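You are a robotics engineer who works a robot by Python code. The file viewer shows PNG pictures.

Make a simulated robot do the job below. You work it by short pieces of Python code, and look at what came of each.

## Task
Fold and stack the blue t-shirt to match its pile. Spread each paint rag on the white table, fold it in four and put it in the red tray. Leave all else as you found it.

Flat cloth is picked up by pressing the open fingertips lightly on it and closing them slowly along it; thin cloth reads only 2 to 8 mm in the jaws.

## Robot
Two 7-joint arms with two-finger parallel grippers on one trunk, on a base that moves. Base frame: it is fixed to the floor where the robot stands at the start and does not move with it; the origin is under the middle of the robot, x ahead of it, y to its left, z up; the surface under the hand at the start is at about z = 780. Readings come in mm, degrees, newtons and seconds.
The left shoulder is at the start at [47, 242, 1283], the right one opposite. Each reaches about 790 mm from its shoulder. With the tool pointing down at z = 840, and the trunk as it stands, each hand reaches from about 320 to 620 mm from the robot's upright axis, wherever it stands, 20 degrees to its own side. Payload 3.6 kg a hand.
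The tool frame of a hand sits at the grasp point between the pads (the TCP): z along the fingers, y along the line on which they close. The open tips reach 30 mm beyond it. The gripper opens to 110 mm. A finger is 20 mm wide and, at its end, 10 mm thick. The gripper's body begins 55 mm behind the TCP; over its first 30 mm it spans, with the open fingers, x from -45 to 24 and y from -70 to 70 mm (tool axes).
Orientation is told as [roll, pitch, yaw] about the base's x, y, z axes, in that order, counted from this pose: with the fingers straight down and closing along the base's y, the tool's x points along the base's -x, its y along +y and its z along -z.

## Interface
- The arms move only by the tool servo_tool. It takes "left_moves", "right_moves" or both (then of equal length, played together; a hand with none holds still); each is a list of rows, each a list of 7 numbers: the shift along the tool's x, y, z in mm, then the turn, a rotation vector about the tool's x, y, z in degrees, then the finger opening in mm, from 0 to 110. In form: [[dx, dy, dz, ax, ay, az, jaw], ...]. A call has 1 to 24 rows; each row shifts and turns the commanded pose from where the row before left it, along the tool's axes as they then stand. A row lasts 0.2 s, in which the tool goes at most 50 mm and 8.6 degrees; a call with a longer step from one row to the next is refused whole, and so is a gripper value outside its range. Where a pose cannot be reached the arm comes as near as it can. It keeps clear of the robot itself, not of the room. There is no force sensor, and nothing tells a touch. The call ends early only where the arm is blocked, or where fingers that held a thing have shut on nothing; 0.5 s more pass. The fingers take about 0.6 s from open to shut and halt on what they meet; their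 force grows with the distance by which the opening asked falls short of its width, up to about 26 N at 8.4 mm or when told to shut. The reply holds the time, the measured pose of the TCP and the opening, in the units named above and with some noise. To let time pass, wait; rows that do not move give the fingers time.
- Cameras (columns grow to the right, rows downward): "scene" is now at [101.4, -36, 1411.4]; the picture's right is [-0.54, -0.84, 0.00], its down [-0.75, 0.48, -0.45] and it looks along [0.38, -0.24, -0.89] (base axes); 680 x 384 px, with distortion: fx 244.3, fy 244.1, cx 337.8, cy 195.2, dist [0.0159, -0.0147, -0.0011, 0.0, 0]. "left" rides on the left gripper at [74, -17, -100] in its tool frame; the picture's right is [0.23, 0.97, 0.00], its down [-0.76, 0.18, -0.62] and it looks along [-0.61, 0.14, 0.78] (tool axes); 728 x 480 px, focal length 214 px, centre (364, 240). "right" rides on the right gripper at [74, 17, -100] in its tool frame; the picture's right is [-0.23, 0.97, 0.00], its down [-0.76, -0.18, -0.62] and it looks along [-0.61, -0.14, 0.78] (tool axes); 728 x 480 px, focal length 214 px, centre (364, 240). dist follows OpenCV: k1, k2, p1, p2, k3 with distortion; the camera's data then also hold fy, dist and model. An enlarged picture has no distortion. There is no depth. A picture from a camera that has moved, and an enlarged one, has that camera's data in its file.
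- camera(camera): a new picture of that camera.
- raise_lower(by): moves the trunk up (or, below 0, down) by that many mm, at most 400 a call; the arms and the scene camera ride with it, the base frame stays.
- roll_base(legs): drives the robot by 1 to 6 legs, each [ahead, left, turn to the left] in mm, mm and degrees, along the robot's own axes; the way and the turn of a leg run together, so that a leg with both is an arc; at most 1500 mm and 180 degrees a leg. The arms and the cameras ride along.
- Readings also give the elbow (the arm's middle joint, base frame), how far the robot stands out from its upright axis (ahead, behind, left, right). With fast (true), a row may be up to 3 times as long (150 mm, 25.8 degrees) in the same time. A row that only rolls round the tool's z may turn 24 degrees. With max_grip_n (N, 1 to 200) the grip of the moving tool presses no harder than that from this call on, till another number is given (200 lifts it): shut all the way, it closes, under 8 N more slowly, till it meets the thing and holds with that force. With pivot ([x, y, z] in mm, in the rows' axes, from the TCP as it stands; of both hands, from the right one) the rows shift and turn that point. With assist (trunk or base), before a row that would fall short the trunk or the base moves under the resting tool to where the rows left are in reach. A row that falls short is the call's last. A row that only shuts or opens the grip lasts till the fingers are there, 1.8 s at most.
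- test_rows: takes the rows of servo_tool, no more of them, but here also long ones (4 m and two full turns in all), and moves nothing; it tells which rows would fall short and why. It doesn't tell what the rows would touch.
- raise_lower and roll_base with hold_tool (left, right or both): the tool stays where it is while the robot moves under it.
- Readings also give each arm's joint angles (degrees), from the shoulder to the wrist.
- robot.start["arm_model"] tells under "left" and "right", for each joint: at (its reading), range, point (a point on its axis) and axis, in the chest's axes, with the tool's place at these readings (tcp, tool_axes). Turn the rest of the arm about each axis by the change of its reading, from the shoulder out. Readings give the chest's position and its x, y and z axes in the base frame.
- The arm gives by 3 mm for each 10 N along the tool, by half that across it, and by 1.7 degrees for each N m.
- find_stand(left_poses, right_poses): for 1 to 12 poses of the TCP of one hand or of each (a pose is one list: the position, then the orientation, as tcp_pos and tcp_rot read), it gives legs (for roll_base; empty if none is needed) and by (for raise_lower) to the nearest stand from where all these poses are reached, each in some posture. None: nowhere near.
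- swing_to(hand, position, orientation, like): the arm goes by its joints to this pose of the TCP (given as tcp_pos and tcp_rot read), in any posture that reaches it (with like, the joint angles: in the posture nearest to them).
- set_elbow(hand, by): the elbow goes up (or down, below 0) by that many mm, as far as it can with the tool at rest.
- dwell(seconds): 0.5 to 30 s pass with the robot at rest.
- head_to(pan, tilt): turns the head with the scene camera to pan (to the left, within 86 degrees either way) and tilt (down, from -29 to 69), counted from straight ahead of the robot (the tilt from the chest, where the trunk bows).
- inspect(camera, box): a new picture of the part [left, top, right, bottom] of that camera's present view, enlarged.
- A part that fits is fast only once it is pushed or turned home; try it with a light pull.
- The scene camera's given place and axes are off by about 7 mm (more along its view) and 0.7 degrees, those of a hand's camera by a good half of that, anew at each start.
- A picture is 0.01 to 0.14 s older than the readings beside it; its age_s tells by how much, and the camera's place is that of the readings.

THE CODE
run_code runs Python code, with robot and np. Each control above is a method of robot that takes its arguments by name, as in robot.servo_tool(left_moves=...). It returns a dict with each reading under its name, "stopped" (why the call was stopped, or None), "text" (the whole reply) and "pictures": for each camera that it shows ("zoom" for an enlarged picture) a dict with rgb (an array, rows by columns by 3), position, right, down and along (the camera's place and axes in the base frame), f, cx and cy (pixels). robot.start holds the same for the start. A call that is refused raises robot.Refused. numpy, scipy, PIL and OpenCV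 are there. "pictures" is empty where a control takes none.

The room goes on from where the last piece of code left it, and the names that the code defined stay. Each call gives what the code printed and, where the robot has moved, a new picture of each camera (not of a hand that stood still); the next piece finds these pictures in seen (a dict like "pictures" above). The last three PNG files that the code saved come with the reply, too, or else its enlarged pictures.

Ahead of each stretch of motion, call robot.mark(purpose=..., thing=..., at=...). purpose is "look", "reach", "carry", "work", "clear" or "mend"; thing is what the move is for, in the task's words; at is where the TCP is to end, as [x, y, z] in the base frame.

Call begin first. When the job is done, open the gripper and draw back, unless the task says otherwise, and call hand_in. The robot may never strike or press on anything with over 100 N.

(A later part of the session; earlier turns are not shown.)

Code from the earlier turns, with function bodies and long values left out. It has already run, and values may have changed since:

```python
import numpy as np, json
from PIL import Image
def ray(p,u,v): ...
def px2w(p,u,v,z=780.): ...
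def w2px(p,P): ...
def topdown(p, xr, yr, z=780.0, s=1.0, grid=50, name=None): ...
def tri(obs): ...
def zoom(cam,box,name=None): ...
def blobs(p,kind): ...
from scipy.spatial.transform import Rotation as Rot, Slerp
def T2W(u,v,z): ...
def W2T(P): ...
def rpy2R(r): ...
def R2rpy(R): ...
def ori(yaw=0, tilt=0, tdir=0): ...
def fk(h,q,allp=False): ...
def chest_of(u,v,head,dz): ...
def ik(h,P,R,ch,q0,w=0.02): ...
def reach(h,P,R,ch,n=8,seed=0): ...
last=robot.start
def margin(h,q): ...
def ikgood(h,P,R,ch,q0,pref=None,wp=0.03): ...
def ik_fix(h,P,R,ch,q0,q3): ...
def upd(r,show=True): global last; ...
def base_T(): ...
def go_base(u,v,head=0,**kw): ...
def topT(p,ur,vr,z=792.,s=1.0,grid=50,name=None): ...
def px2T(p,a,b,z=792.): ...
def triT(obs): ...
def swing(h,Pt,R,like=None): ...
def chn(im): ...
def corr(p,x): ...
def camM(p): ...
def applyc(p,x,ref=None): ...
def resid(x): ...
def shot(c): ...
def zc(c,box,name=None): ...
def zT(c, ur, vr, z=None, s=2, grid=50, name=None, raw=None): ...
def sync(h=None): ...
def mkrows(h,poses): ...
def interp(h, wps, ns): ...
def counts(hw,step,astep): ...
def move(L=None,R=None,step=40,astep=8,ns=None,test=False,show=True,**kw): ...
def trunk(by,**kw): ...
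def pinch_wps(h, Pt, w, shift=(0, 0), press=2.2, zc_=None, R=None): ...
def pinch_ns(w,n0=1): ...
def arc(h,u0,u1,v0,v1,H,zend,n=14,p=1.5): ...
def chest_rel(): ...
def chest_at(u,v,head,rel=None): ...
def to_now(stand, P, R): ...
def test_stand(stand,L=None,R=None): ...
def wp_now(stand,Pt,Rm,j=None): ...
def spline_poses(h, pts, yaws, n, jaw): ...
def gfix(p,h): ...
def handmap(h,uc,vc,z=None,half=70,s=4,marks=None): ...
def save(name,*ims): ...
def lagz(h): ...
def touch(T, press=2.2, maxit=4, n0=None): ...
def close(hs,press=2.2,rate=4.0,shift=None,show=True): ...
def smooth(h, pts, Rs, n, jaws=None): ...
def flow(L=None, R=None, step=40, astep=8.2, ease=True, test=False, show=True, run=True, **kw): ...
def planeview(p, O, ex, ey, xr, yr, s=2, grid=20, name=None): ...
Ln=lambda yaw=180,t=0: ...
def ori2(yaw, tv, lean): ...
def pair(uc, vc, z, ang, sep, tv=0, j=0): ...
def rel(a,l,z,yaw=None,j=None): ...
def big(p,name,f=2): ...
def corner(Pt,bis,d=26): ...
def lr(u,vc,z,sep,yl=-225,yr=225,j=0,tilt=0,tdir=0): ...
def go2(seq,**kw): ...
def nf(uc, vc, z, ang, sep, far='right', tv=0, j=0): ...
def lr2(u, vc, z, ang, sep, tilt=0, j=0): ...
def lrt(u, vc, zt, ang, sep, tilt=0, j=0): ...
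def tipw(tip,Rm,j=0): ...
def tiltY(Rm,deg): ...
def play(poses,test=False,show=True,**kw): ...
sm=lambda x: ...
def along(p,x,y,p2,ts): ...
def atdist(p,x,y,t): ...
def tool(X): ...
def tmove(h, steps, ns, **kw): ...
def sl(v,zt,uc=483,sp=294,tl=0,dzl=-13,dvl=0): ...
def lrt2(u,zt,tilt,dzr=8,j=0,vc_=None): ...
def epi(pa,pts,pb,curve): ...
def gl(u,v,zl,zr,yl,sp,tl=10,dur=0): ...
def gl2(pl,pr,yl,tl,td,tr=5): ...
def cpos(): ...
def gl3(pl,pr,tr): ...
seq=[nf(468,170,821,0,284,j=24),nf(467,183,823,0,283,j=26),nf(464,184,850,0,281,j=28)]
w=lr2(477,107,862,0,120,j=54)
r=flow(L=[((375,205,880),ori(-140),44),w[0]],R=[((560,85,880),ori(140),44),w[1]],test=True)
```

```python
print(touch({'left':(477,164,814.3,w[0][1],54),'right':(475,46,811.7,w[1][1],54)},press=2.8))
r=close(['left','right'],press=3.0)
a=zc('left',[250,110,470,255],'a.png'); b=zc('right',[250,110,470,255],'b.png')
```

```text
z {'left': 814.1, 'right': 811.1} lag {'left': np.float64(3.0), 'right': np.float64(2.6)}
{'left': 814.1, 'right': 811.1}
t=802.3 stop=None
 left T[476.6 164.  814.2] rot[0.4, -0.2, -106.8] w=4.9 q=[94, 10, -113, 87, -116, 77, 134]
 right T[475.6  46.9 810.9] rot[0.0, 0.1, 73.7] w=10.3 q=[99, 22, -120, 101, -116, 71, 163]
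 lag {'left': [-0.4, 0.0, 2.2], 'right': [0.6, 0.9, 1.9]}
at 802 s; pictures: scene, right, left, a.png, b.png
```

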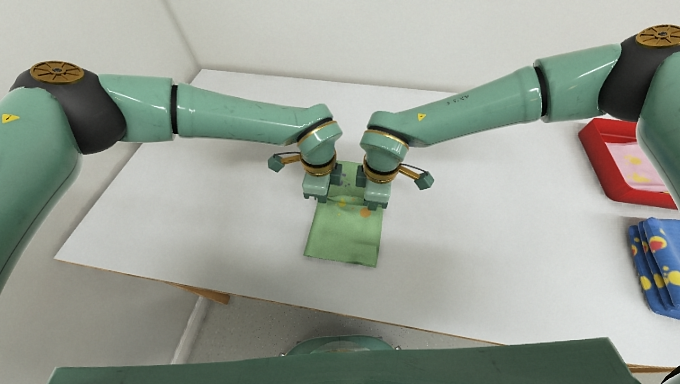

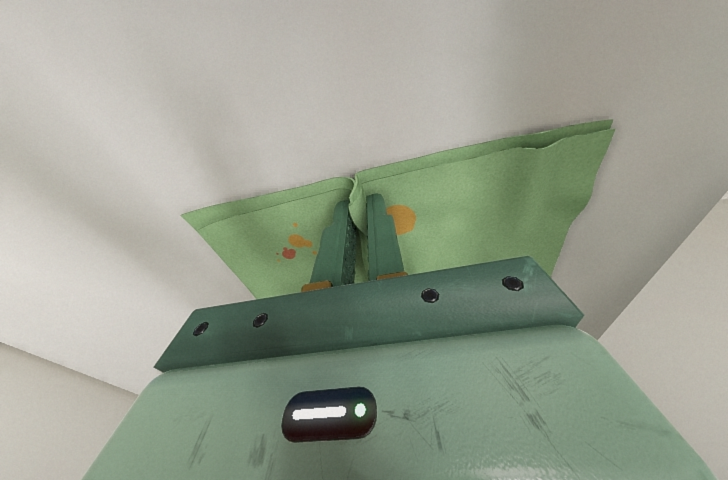

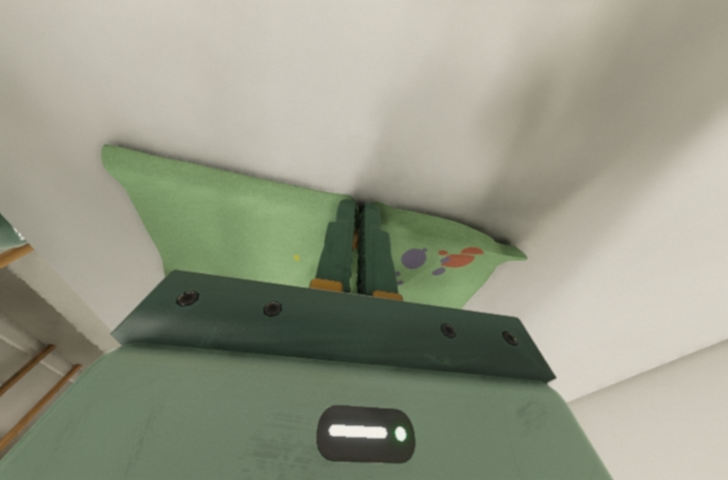

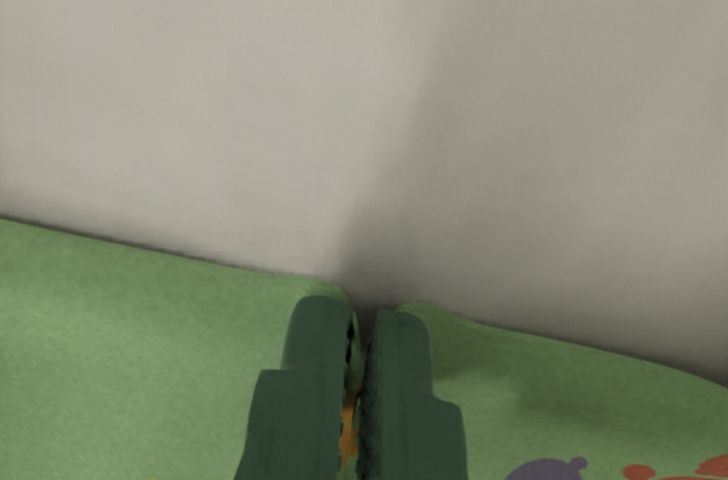

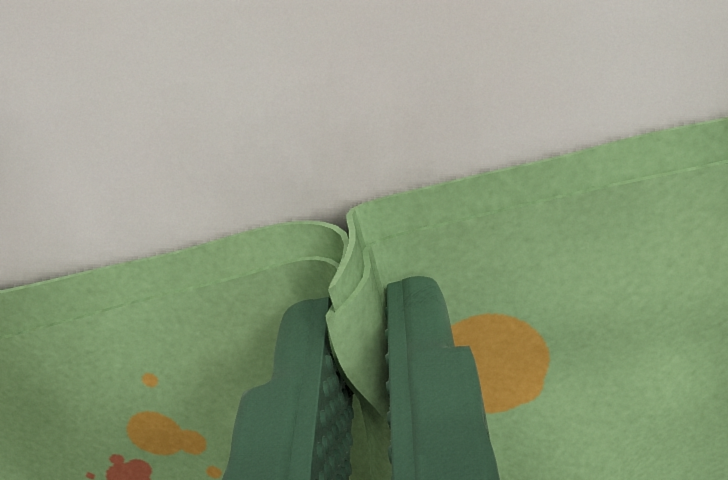

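```python
b0=zc('right',[325,160,395,250],'a.png')
robot.mark(purpose='work',thing='green paint rag',at=list(T2W(476,46,995)))
def pair(z,du=0): return [((477+du,164,z+2.8),w[0][1],0),((475+du,46,z),w[1][1],0)]
s=pair(852); r=move([s[0]],[s[1]],ns=[3])
b=zc('right',[290,120,430,250],'b.png'); c=zc('scene',[270,160,420,290],'c.png')
```

```text
t=803.5 stop=None
 left T[477.6 164.1 854.6] rot[0.2, -0.1, -106.8] w=2.9 q=[99, 12, -111, 90, -114, 81, 133]
 right T[475.6  46.6 851.6] rot[0.1, 0.2, 73.6] w=8.2 q=[104, 23, -118, 104, -113, 75, 162]
 lag {'left': [0.6, 0.1, -0.2], 'right': [0.6, 0.6, -0.4]}
at 805 s; pictures: scene, right, left, a.png, b.png, c.png
```

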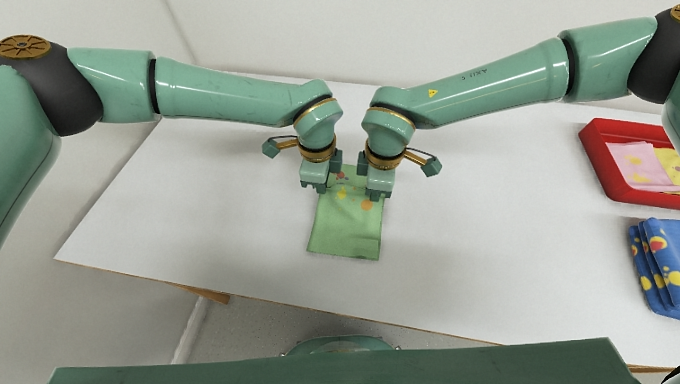

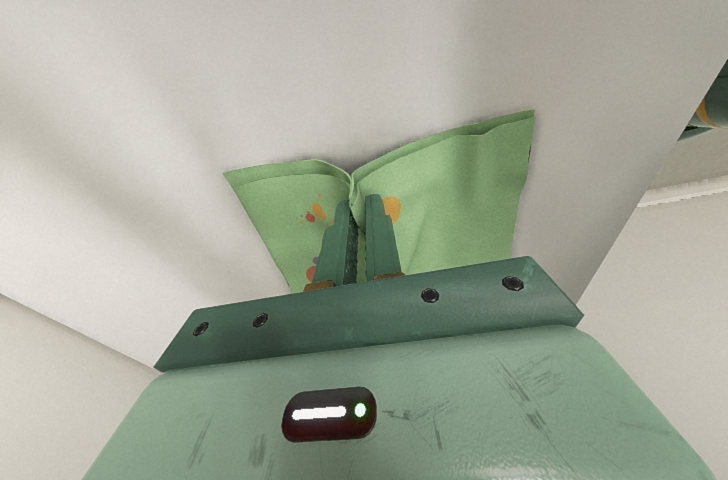

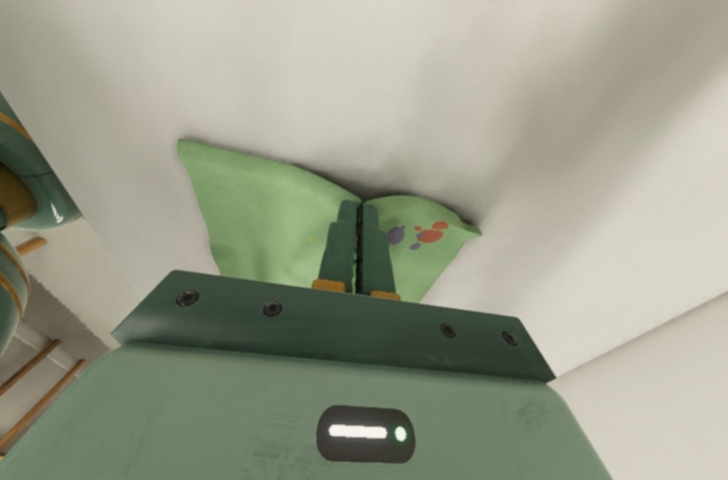

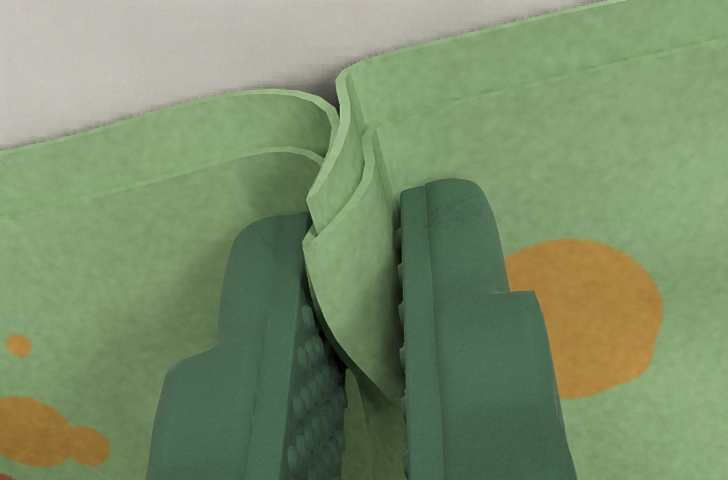

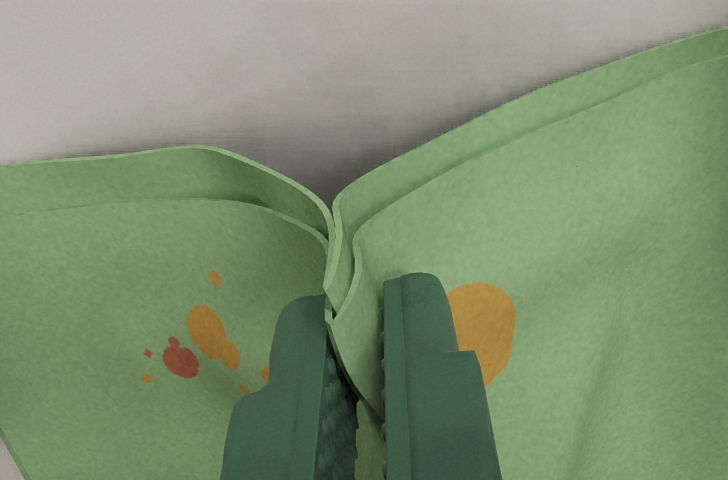

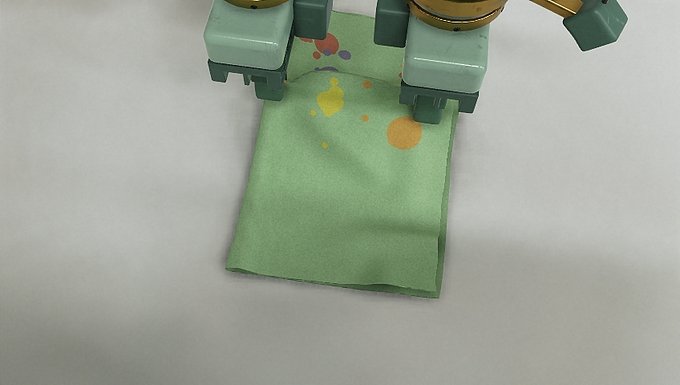

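```python
s=pair(925); r=move([s[0]],[s[1]],ns=[4])
b=zc('right',[290,110,430,250],'b.png'); a=zc('left',[280,110,440,250],'a.png'); c=zc('scene',[270,150,420,280],'c.png')
```

```text
t=808.2 stop=None
 left T[476.9 164.1 927.8] rot[0.3, 0.0, -106.8] w=2.9 q=[107, 14, -107, 94, -110, 88, 130]
 right T[475.4  46.4 924.6] rot[0.1, 0.3, 73.5] w=8.2 q=[112, 26, -114, 108, -108, 82, 158]
 lag {'left': [-0.1, 0.1, 0.0], 'right': [0.4, 0.4, -0.4]}
at 808 s; pictures: scene, right, left, b.png, a.png, c.png
```

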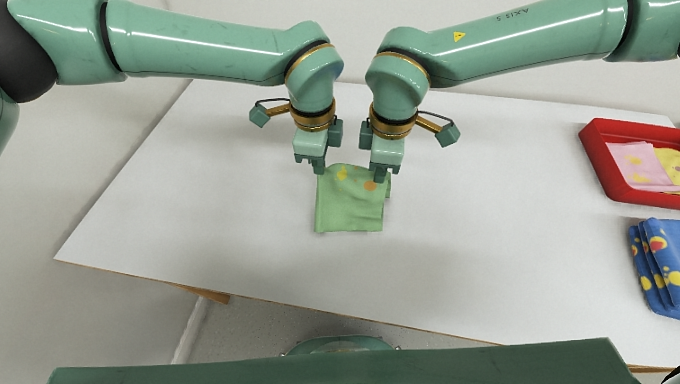

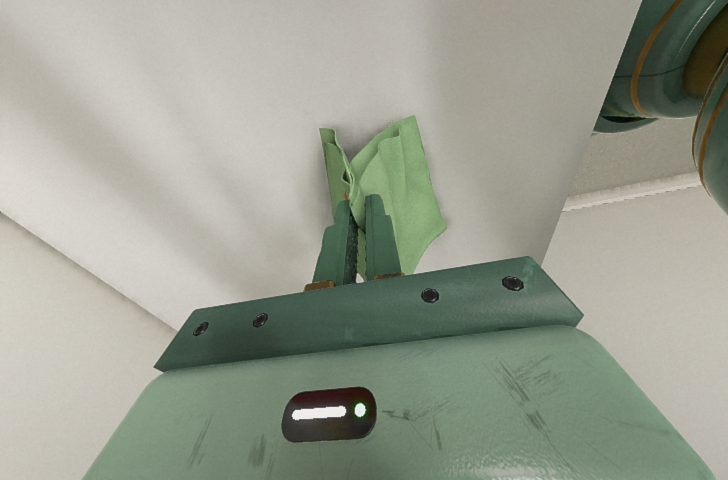

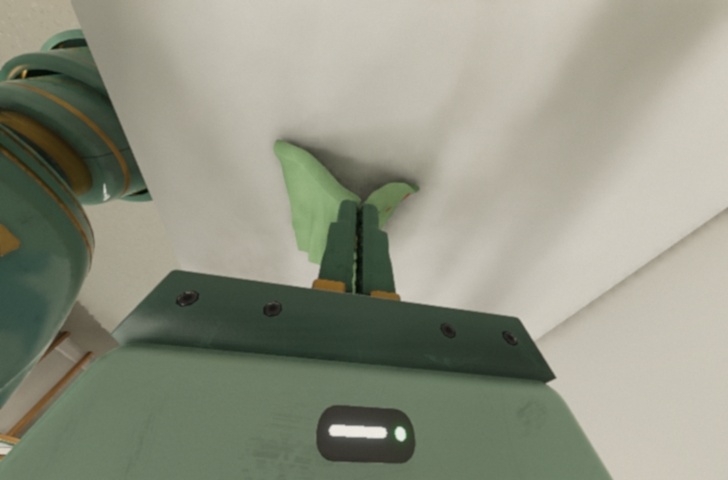

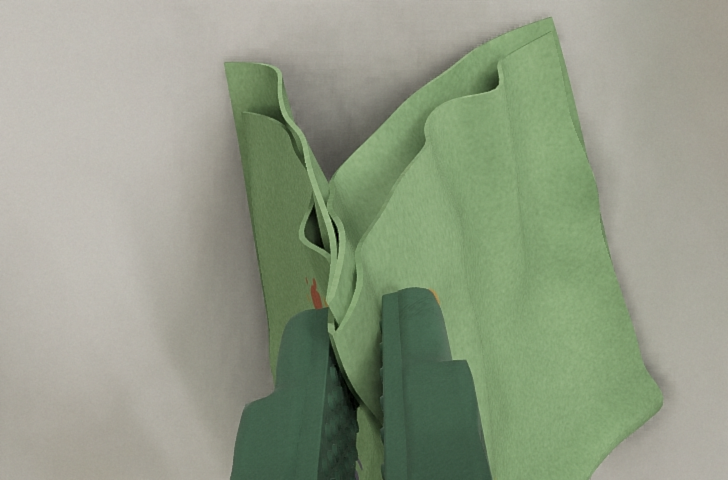

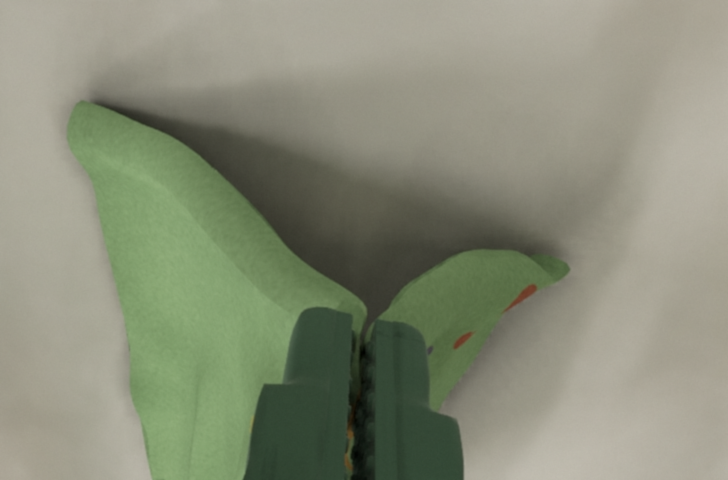

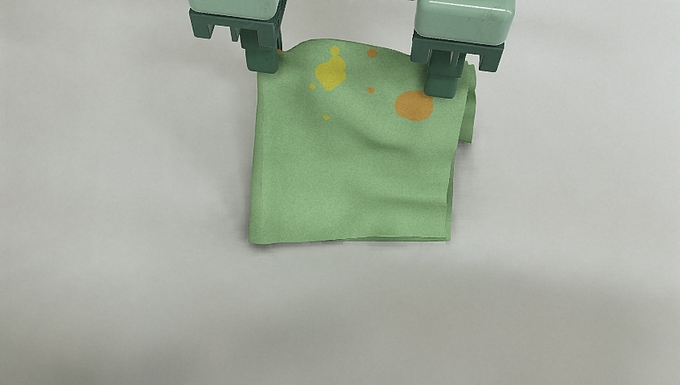

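```python
vc=-700; sep=118; st=(20,vc+110,-7)
robot.mark(purpose='carry',thing='green paint rag',at=list(T2W(637,vc-59,845)))
pre=lrt(690,vc,1030,0,sep,20)
pw=[wp_now(st,*p) for p in pre]; print([np.round(p[0]) for p in pw])
s=pair(1000,4)
r=flow(L=[s[0],pw[0]],R=[s[1],pw[1]],test=True,step=26)
if r:
    b=zc('right',[290,110,430,250],'b.png'); c=zc('scene',[290,70,470,200],'c.png')
```

```text
[array([ 660.,  213., 1061.]), array([ 698.,  101., 1058.])]
every row is in reach
t=811.7 stop=None
 left T[ 659.2  212.7 1060.5] rot[20.1, -0.2, -87.5] w=2.9 q=[115, 1, -106, 52, -112, 91, 120]
 right T[ 698.5  101.5 1058. ] rot[-19.8, 0.1, 92.5] w=4.2 q=[117, 10, -110, 56, -102, 83, 104]
 lag {'left': [-0.4, -0.1, -0.5], 'right': [0.1, 0.2, -0.2]}
at 812 s; pictures: scene, right, left, b.png, c.png
```

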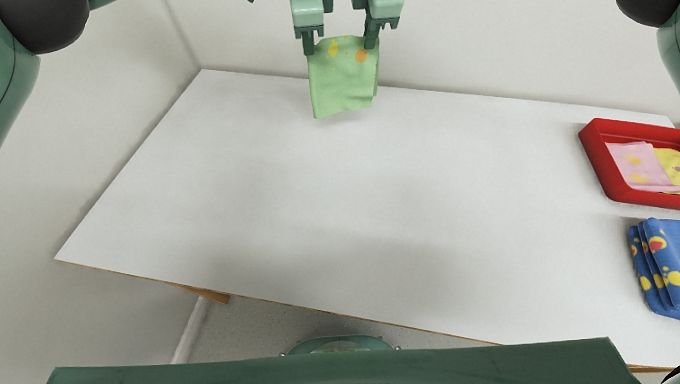

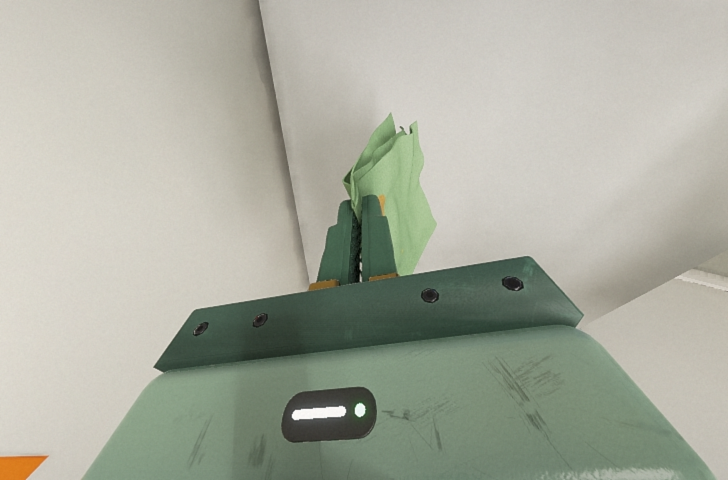

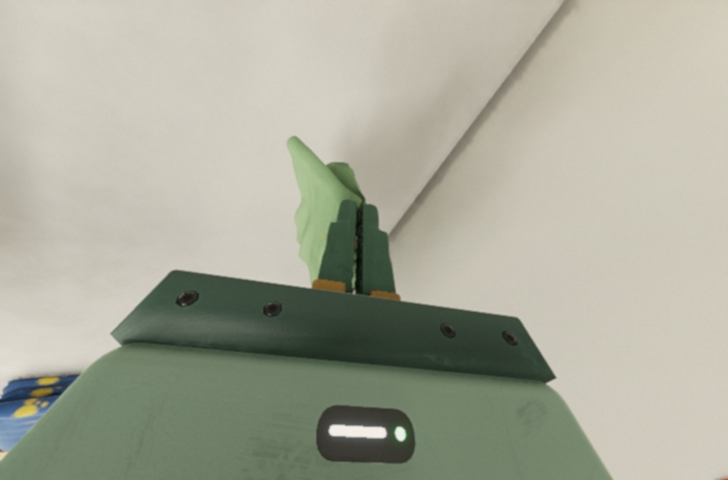

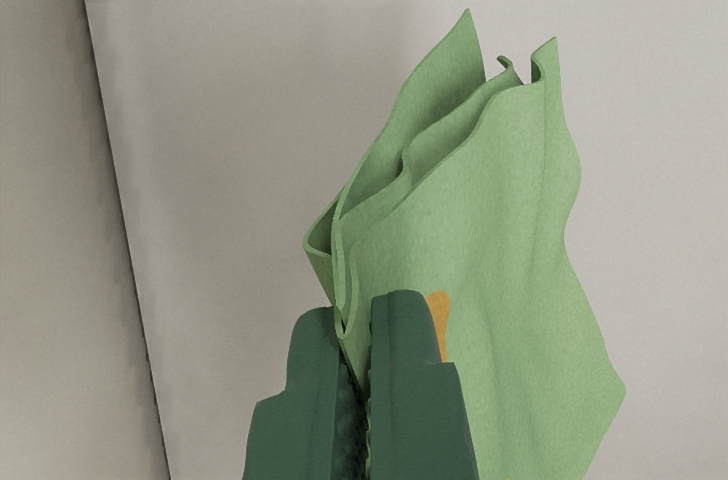

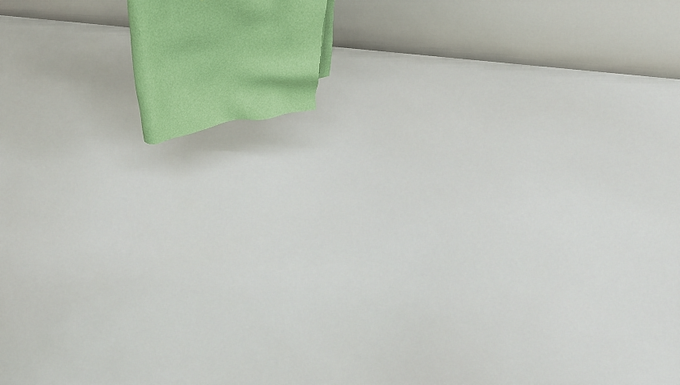

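```python
def legs_to(pts):
    x,y,hd=last['robot x, y, heading']; out=[]
    for (u,v,head) in pts:
        tgt=T2W(u,v,0); th=(head-16.5)-hd
        d=Rot.from_euler('z',-hd-th/2,degrees=True).apply(tgt-np.array([x,y,0]))/np.sinc(th/360)
        out.append([float(d[0]),float(d[1]),float(th)]); x,y,hd=tgt[0],tgt[1],hd+th
    return out
lg=legs_to([(12,-273,2.5),(18,-595,-7)]); print(lg)
r=robot.roll_base(legs=lg); upd(r); sync(); print(base_T(),r['stopped'])
qs=zT('scene',(560,850),(-850,-490),z=800,s=2,grid=50,name='c.png',raw='a.png'); b=zc('right',[230,60,520,260],'b.png')
```

```text
[[-48.37624153336931, -313.7111508886032, -9.7], [18.65840053010156, -321.8847793760601, -9.5]]
t=816.9 stop=None
 left T[ 672.6 -644.6 1061.2] rot[20.0, -0.1, -107.1] w=2.9 q=[115, 1, -106, 51, -112, 91, 120]
 right T[ 671.7 -762.8 1057.5] rot[-19.8, 0.1, 72.9] w=4.2 q=[117, 10, -110, 56, -102, 83, 104]
(np.float64(9.121004253844239), np.float64(-583.2269346329963), -7.600000000000001) None
at 817 s; pictures: scene, right, left, a.png, c.png, b.png
```

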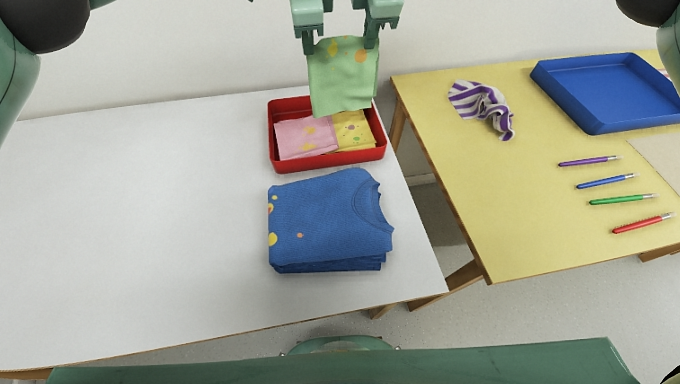

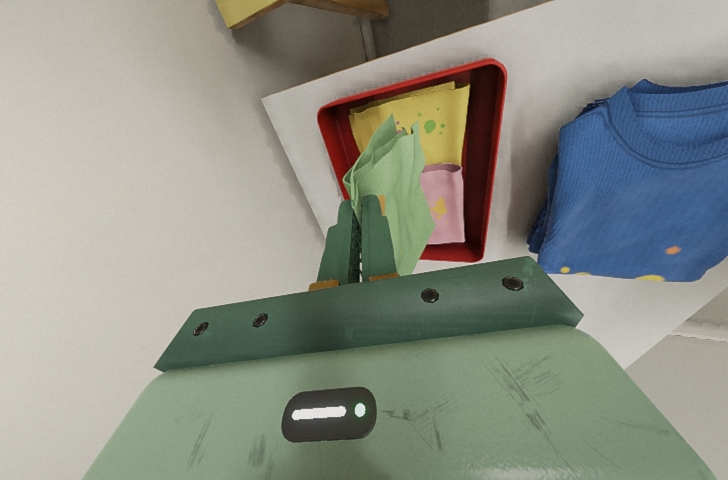

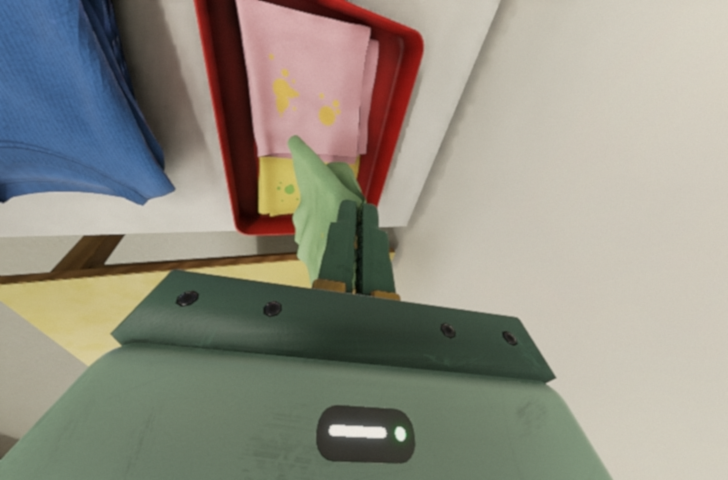

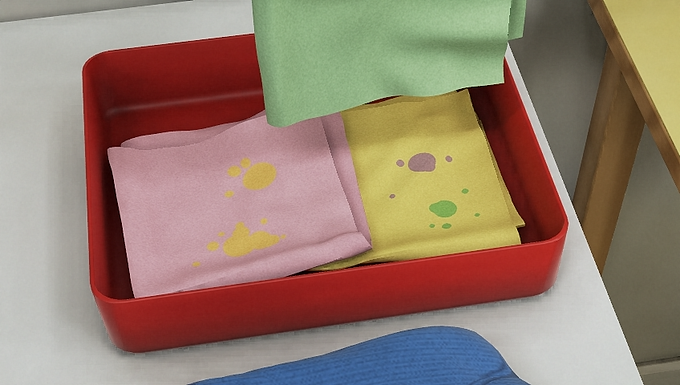

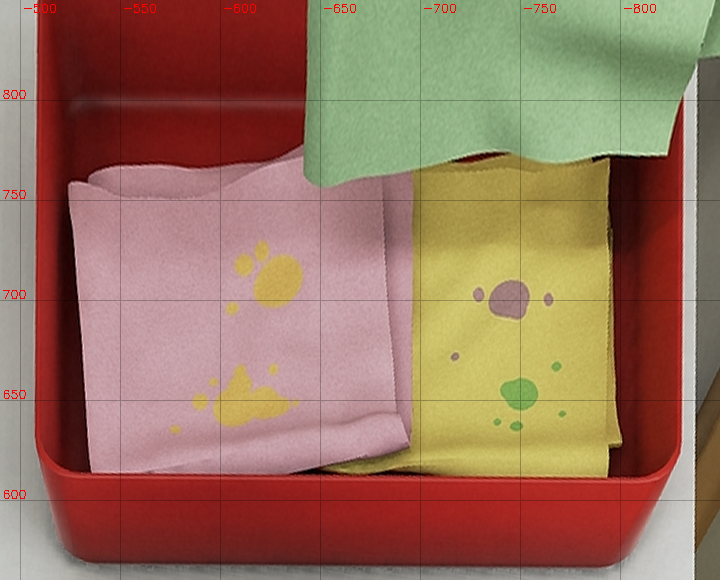

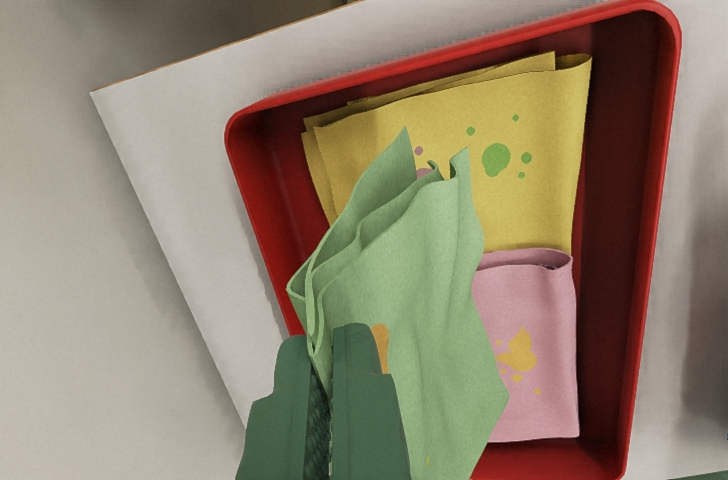

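```python
pl=shot('left'); ql=zc('left',[230,40,400,230],'a.png')
print('pink far spot',triT([(qs,259,175),(pl,328,115)]))
print('pink near spot',triT([(qs,247,240),(pl,285,93),(b,518,352)]))
print('yellow green spot',triT([(qs,443,208),(b,496,160),(pl,289,189)]))
print('pink loop',triT([(qs,371,246),(b,572,259)]),triT([(qs,362,233),(b,540,266)]))
print('yellow near right',triT([(qs,521,243),(b,591,54)]))
print('green bottom left',triT([(qs,275,126),(pl,292,138),(b,508,396)]))
print('green bottom right near',triT([(qs,503,82),(b,467,149)]),'far',triT([(qs,523,37),(b,405,128)]))
```

```text
pink far spot (array([ 713.2, -629.3,  797.2]), array([0.1, 0.1]))
pink near spot (array([ 655.3, -613.3,  795.1]), array([0.4, 0.8, 1.1]))
yellow green spot (array([ 661.8, -751.1,  793.6]), array([1.5, 2.9, 1.6]))
pink loop (array([ 619.5, -691.2,  811.9]), array([2., 2.])) (array([ 637.7, -687.6,  806.7]), array([3.1, 3.1]))
yellow near right (array([ 613.6, -793.4,  798.9]), array([1., 1.]))
green bottom left (array([ 654.1, -641.4,  889.2]), array([0.4, 0.5, 0.2]))
green bottom right near (array([ 663.1, -782.3,  893.1]), array([2.6, 2.6])) far (array([ 684.8, -798.6,  907.4]), array([3.2, 3.2]))
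at 817 s; pictures: a.png
```

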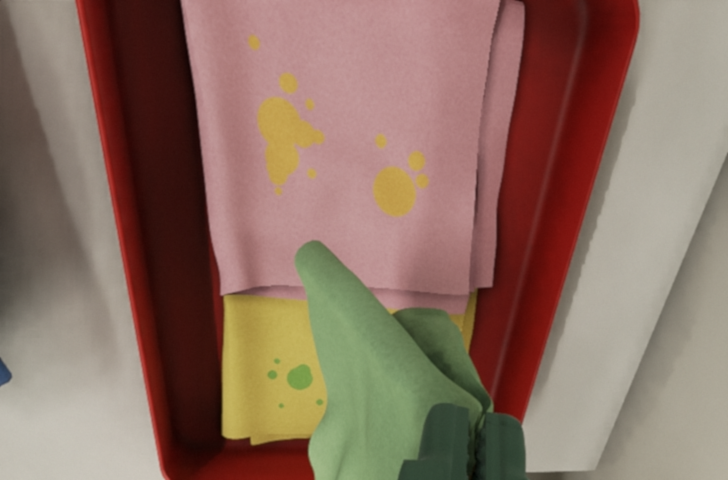

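```python
vc=-680
for um in (784,778,772,766):
    seq=[lrt2(742,1015,30,0),lrt2(um,972,37,0),lrt2(um-10,942,36,0),lrt2(704,877,26,0),lrt2(654,827,17,0),lrt2(637,814,15,0)]
    print(um); go2(seq,test=True,run=False,step=24)
```

```text
784
every row is in reach
778
every row is in reach
772
every row is in reach
766
every row is in reach
at 817 s; pictures: scene
```

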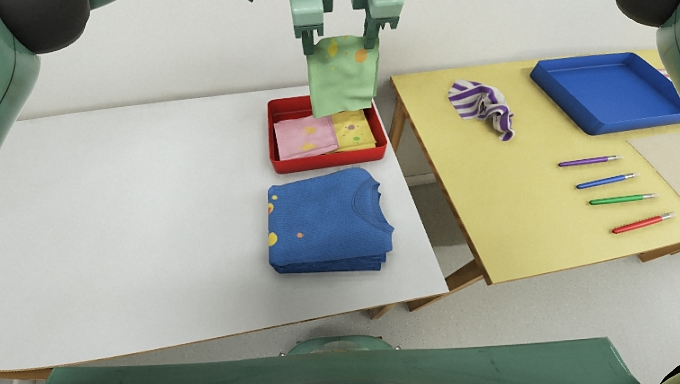

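```python
robot.mark(purpose='carry',thing='green paint rag',at=list(T2W(629,vc-59,843)))
seq=[lrt2(745,1015,30,0),lrt2(788,972,38,0),lrt2(789,949,38,0),lrt2(762,933,35,0),lrt2(706,886,26,0),lrt2(655,833,17,0),lrt2(636,815,15,0)]
r=go2(seq,test=True,step=22)
if r:
    qs=zT('scene',(560,850),(-850,-490),z=805,s=2,grid=50,name='c.png'); b=zc('right',[170,70,470,290],'b.png'); a=zc('left',[290,90,560,310],'a.png')
```

```text
every row is in reach
t=821.2 stop=None
 left T[ 629.  -620.9  846.5] rot[15.0, 0.1, -106.6] w=2.9 q=[95, 6, -110, 63, -120, 75, 138]
 right T[ 627.5 -738.7  844.4] rot[-15.0, -0.1, 73.6] w=4.2 q=[97, 9, -115, 62, -110, 66, 122]
 lag {'left': [0.7, 0.1, -0.3], 'right': [-0.7, 0.3, 0.4]}
at 821 s; pictures: scene, right, left, c.png, b.png, a.png
```

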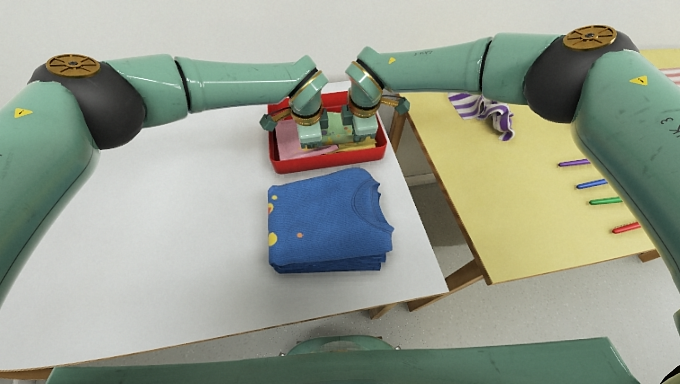

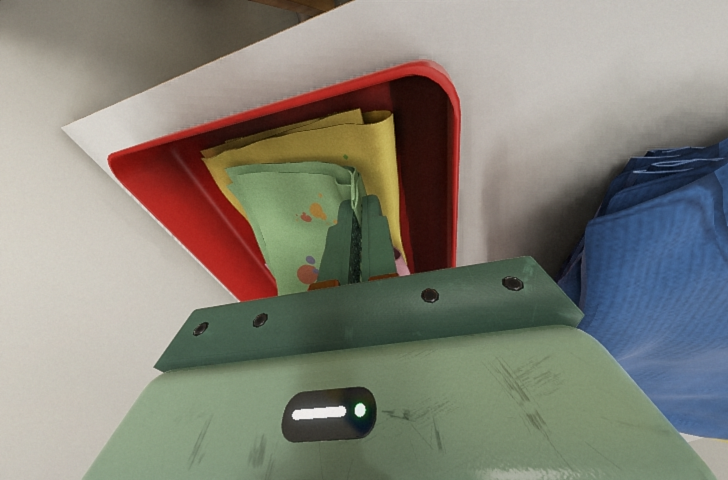

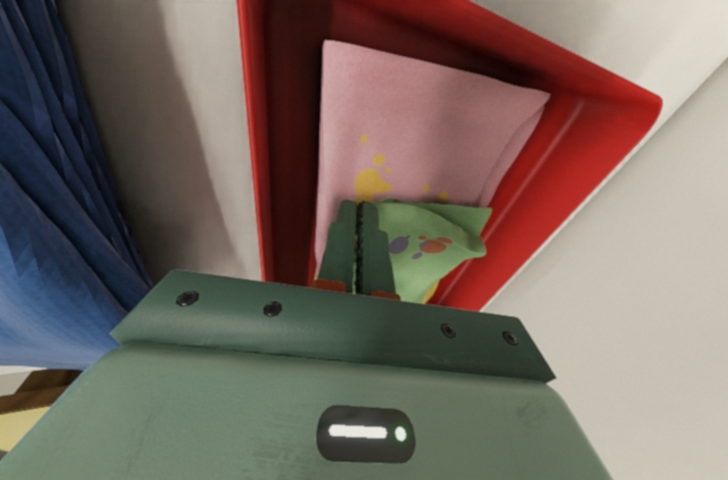

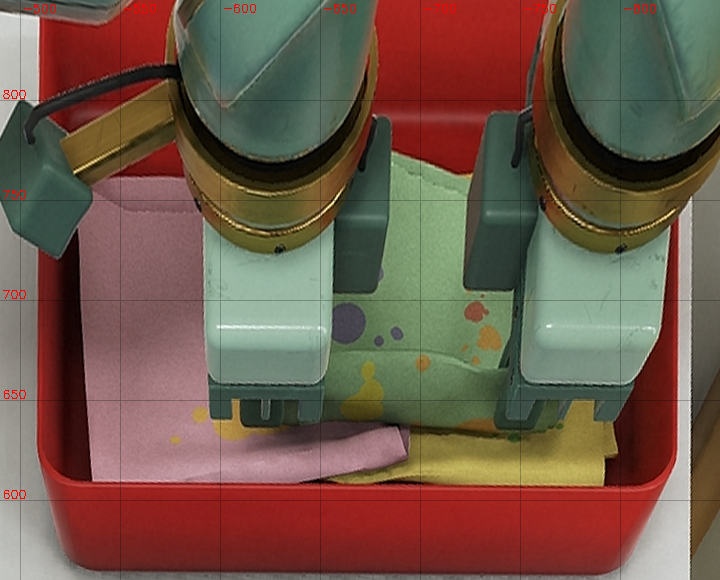

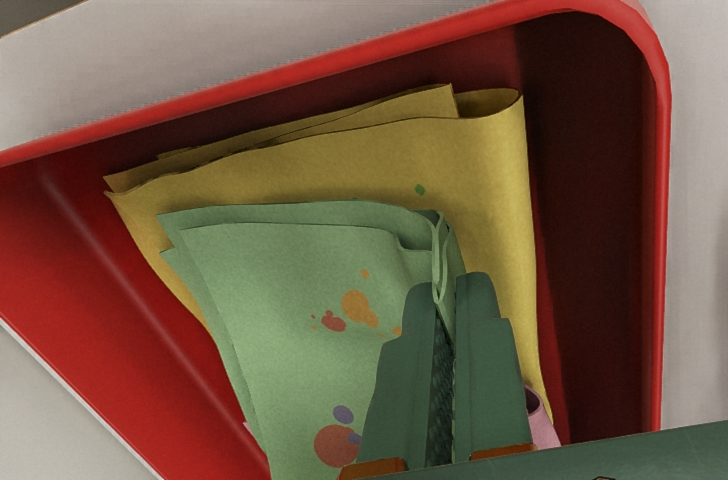

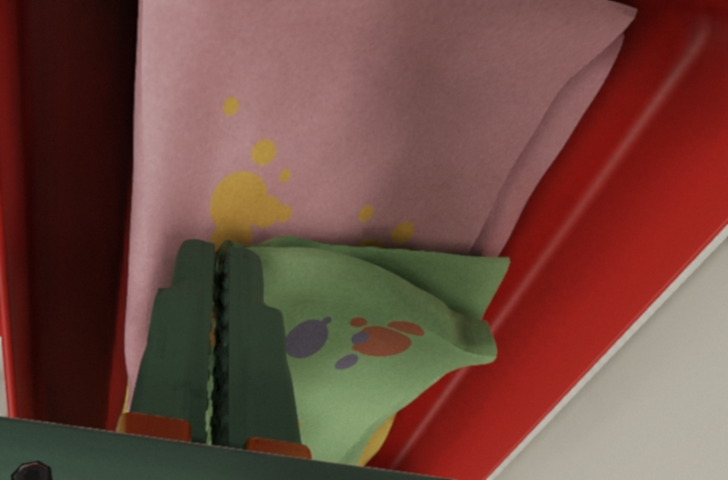

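```python
robot.mark(purpose='clear',thing='green paint rag',at=list(T2W(612,vc-59,925)))
seq=[lrt2(630,816,11,0,24),lrt2(617,822,3,0,26),lrt2(616,846,2,0,26),lrt2(612,895,0,0,30)]
r=move([w[0] for w in seq],[w[1] for w in seq],ns=[3,2,1,2])
qs=zT('scene',(560,850),(-850,-490),z=805,s=2,grid=50,name='c.png'); b=zc('right',[170,70,470,290],'b.png'); a=zc('left',[290,90,560,310],'a.png')
```

```text
t=823.4 stop=None
 left T[ 613.1 -620.3  927.6] rot[-0.1, 0.1, -106.7] w=31.0 q=[102, 5, -107, 56, -106, 93, 119]
 right T[ 612.1 -739.   925.4] rot[-0.2, -0.2, 73.4] w=28.3 q=[105, 6, -114, 54, -98, 89, 101]
 lag {'left': [1.1, 0.7, -0.2], 'right': [0.1, 0.0, 0.4]}
at 823 s; pictures: scene, right, left, c.png, b.png, a.png
```

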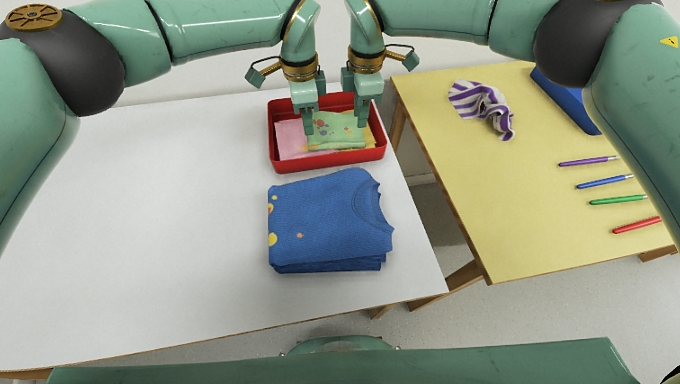

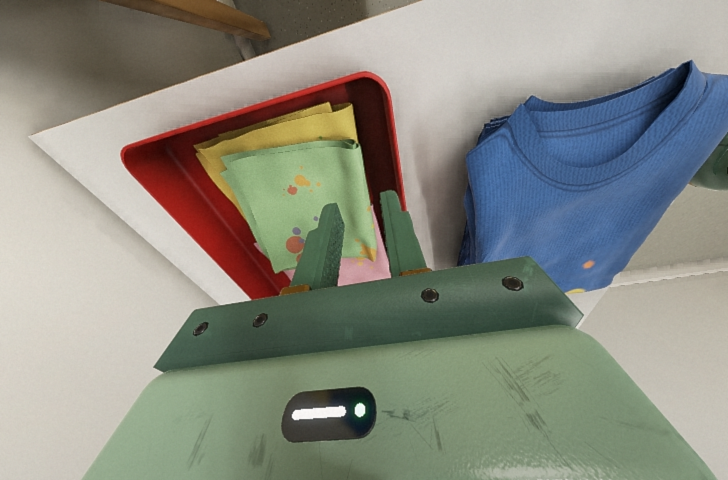

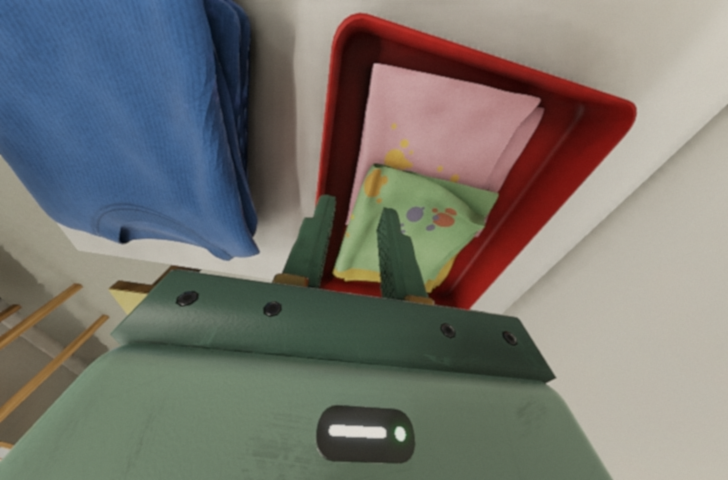

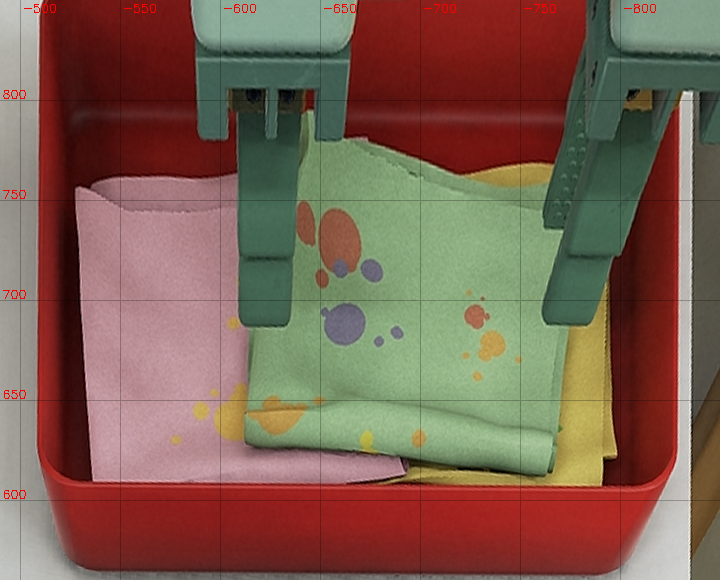

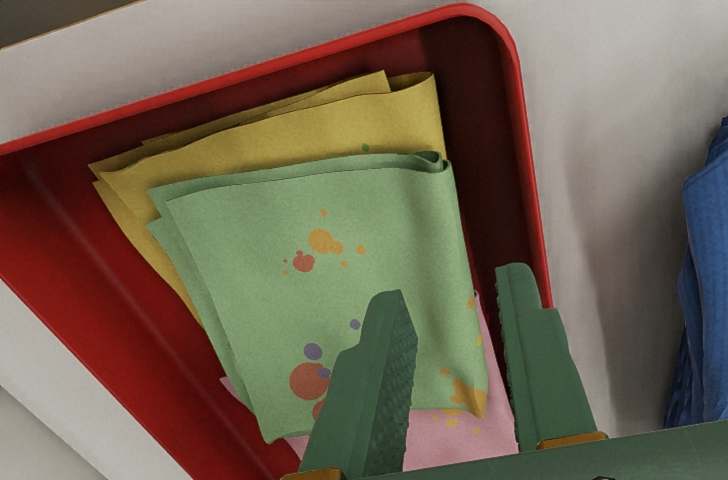

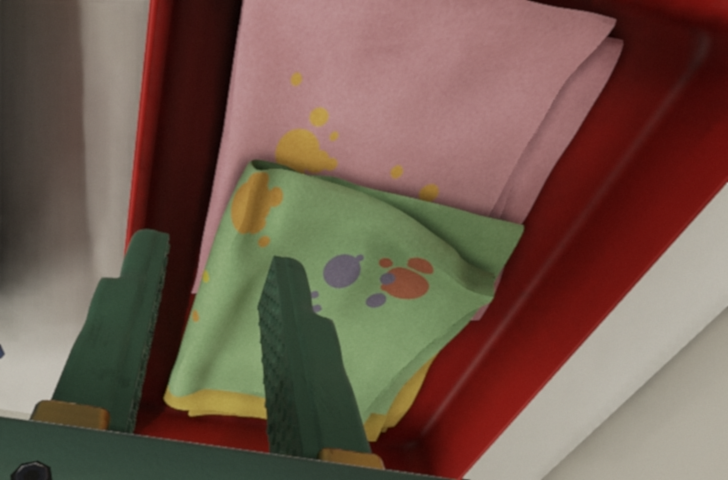

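```python
a=zc('left',[420,165,530,260],'a.png'); b=zc('right',[230,210,330,295],'b.png'); c=zc('scene',[290,95,380,160],'c.png')
```

```text
at 823 s; pictures: a.png, b.png, c.png
```

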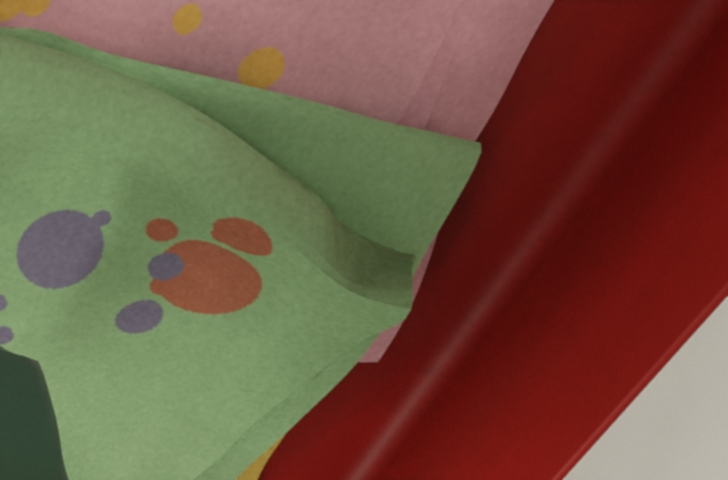

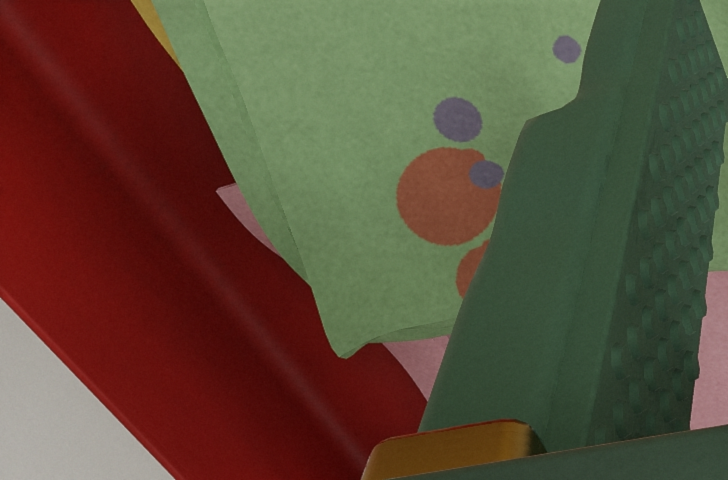

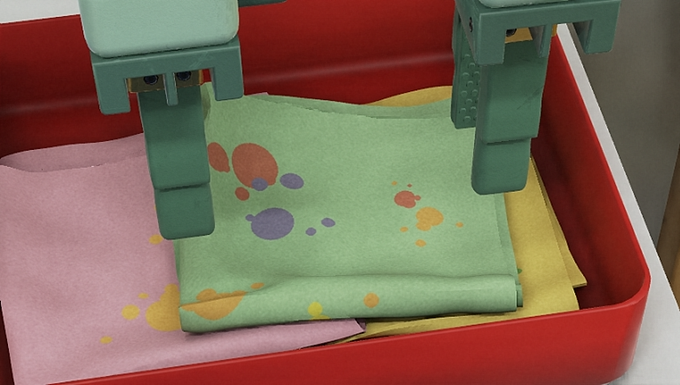

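```python
print(triT([(a,410,310),(b,342,358),(c,205,85)]))
robot.mark(purpose='clear',thing='green paint rag',at=list(T2W(440,-860,1020)))
r=flow(L=[((590,-590,985),None,45),((470,-380,1030),ori(-105),60)],R=[((590,-755,985),None,45),((440,-880,1030),ori(90),60)],test=True)
qs=zT('scene',(260,860),(-880,-440),z=815,s=1.3,grid=50,name='c.png',raw='a.png'); b=zc('scene',[255,85,400,185],'b.png')
```

```text
(array([ 752.3, -641.7,  838.6]), array([0.8, 1.8, 1.2]))
every row is in reach
t=826.1 stop=None
 left T[ 470.  -380.3 1029.7] rot[-0.1, 0.2, -121.7] w=61.0 q=[128, 58, -113, 120, -108, 102, 109]
 right T[ 439.8 -879.3 1030.3] rot[-0.2, 0.0, 73.7] w=59.5 q=[130, 48, -118, 112, -101, 94, 111]
 lag {'left': [-0.0, -0.3, -0.3], 'right': [-0.2, 0.7, 0.3]}
at 826 s; pictures: scene, right, left, a.png, c.png, b.png
```

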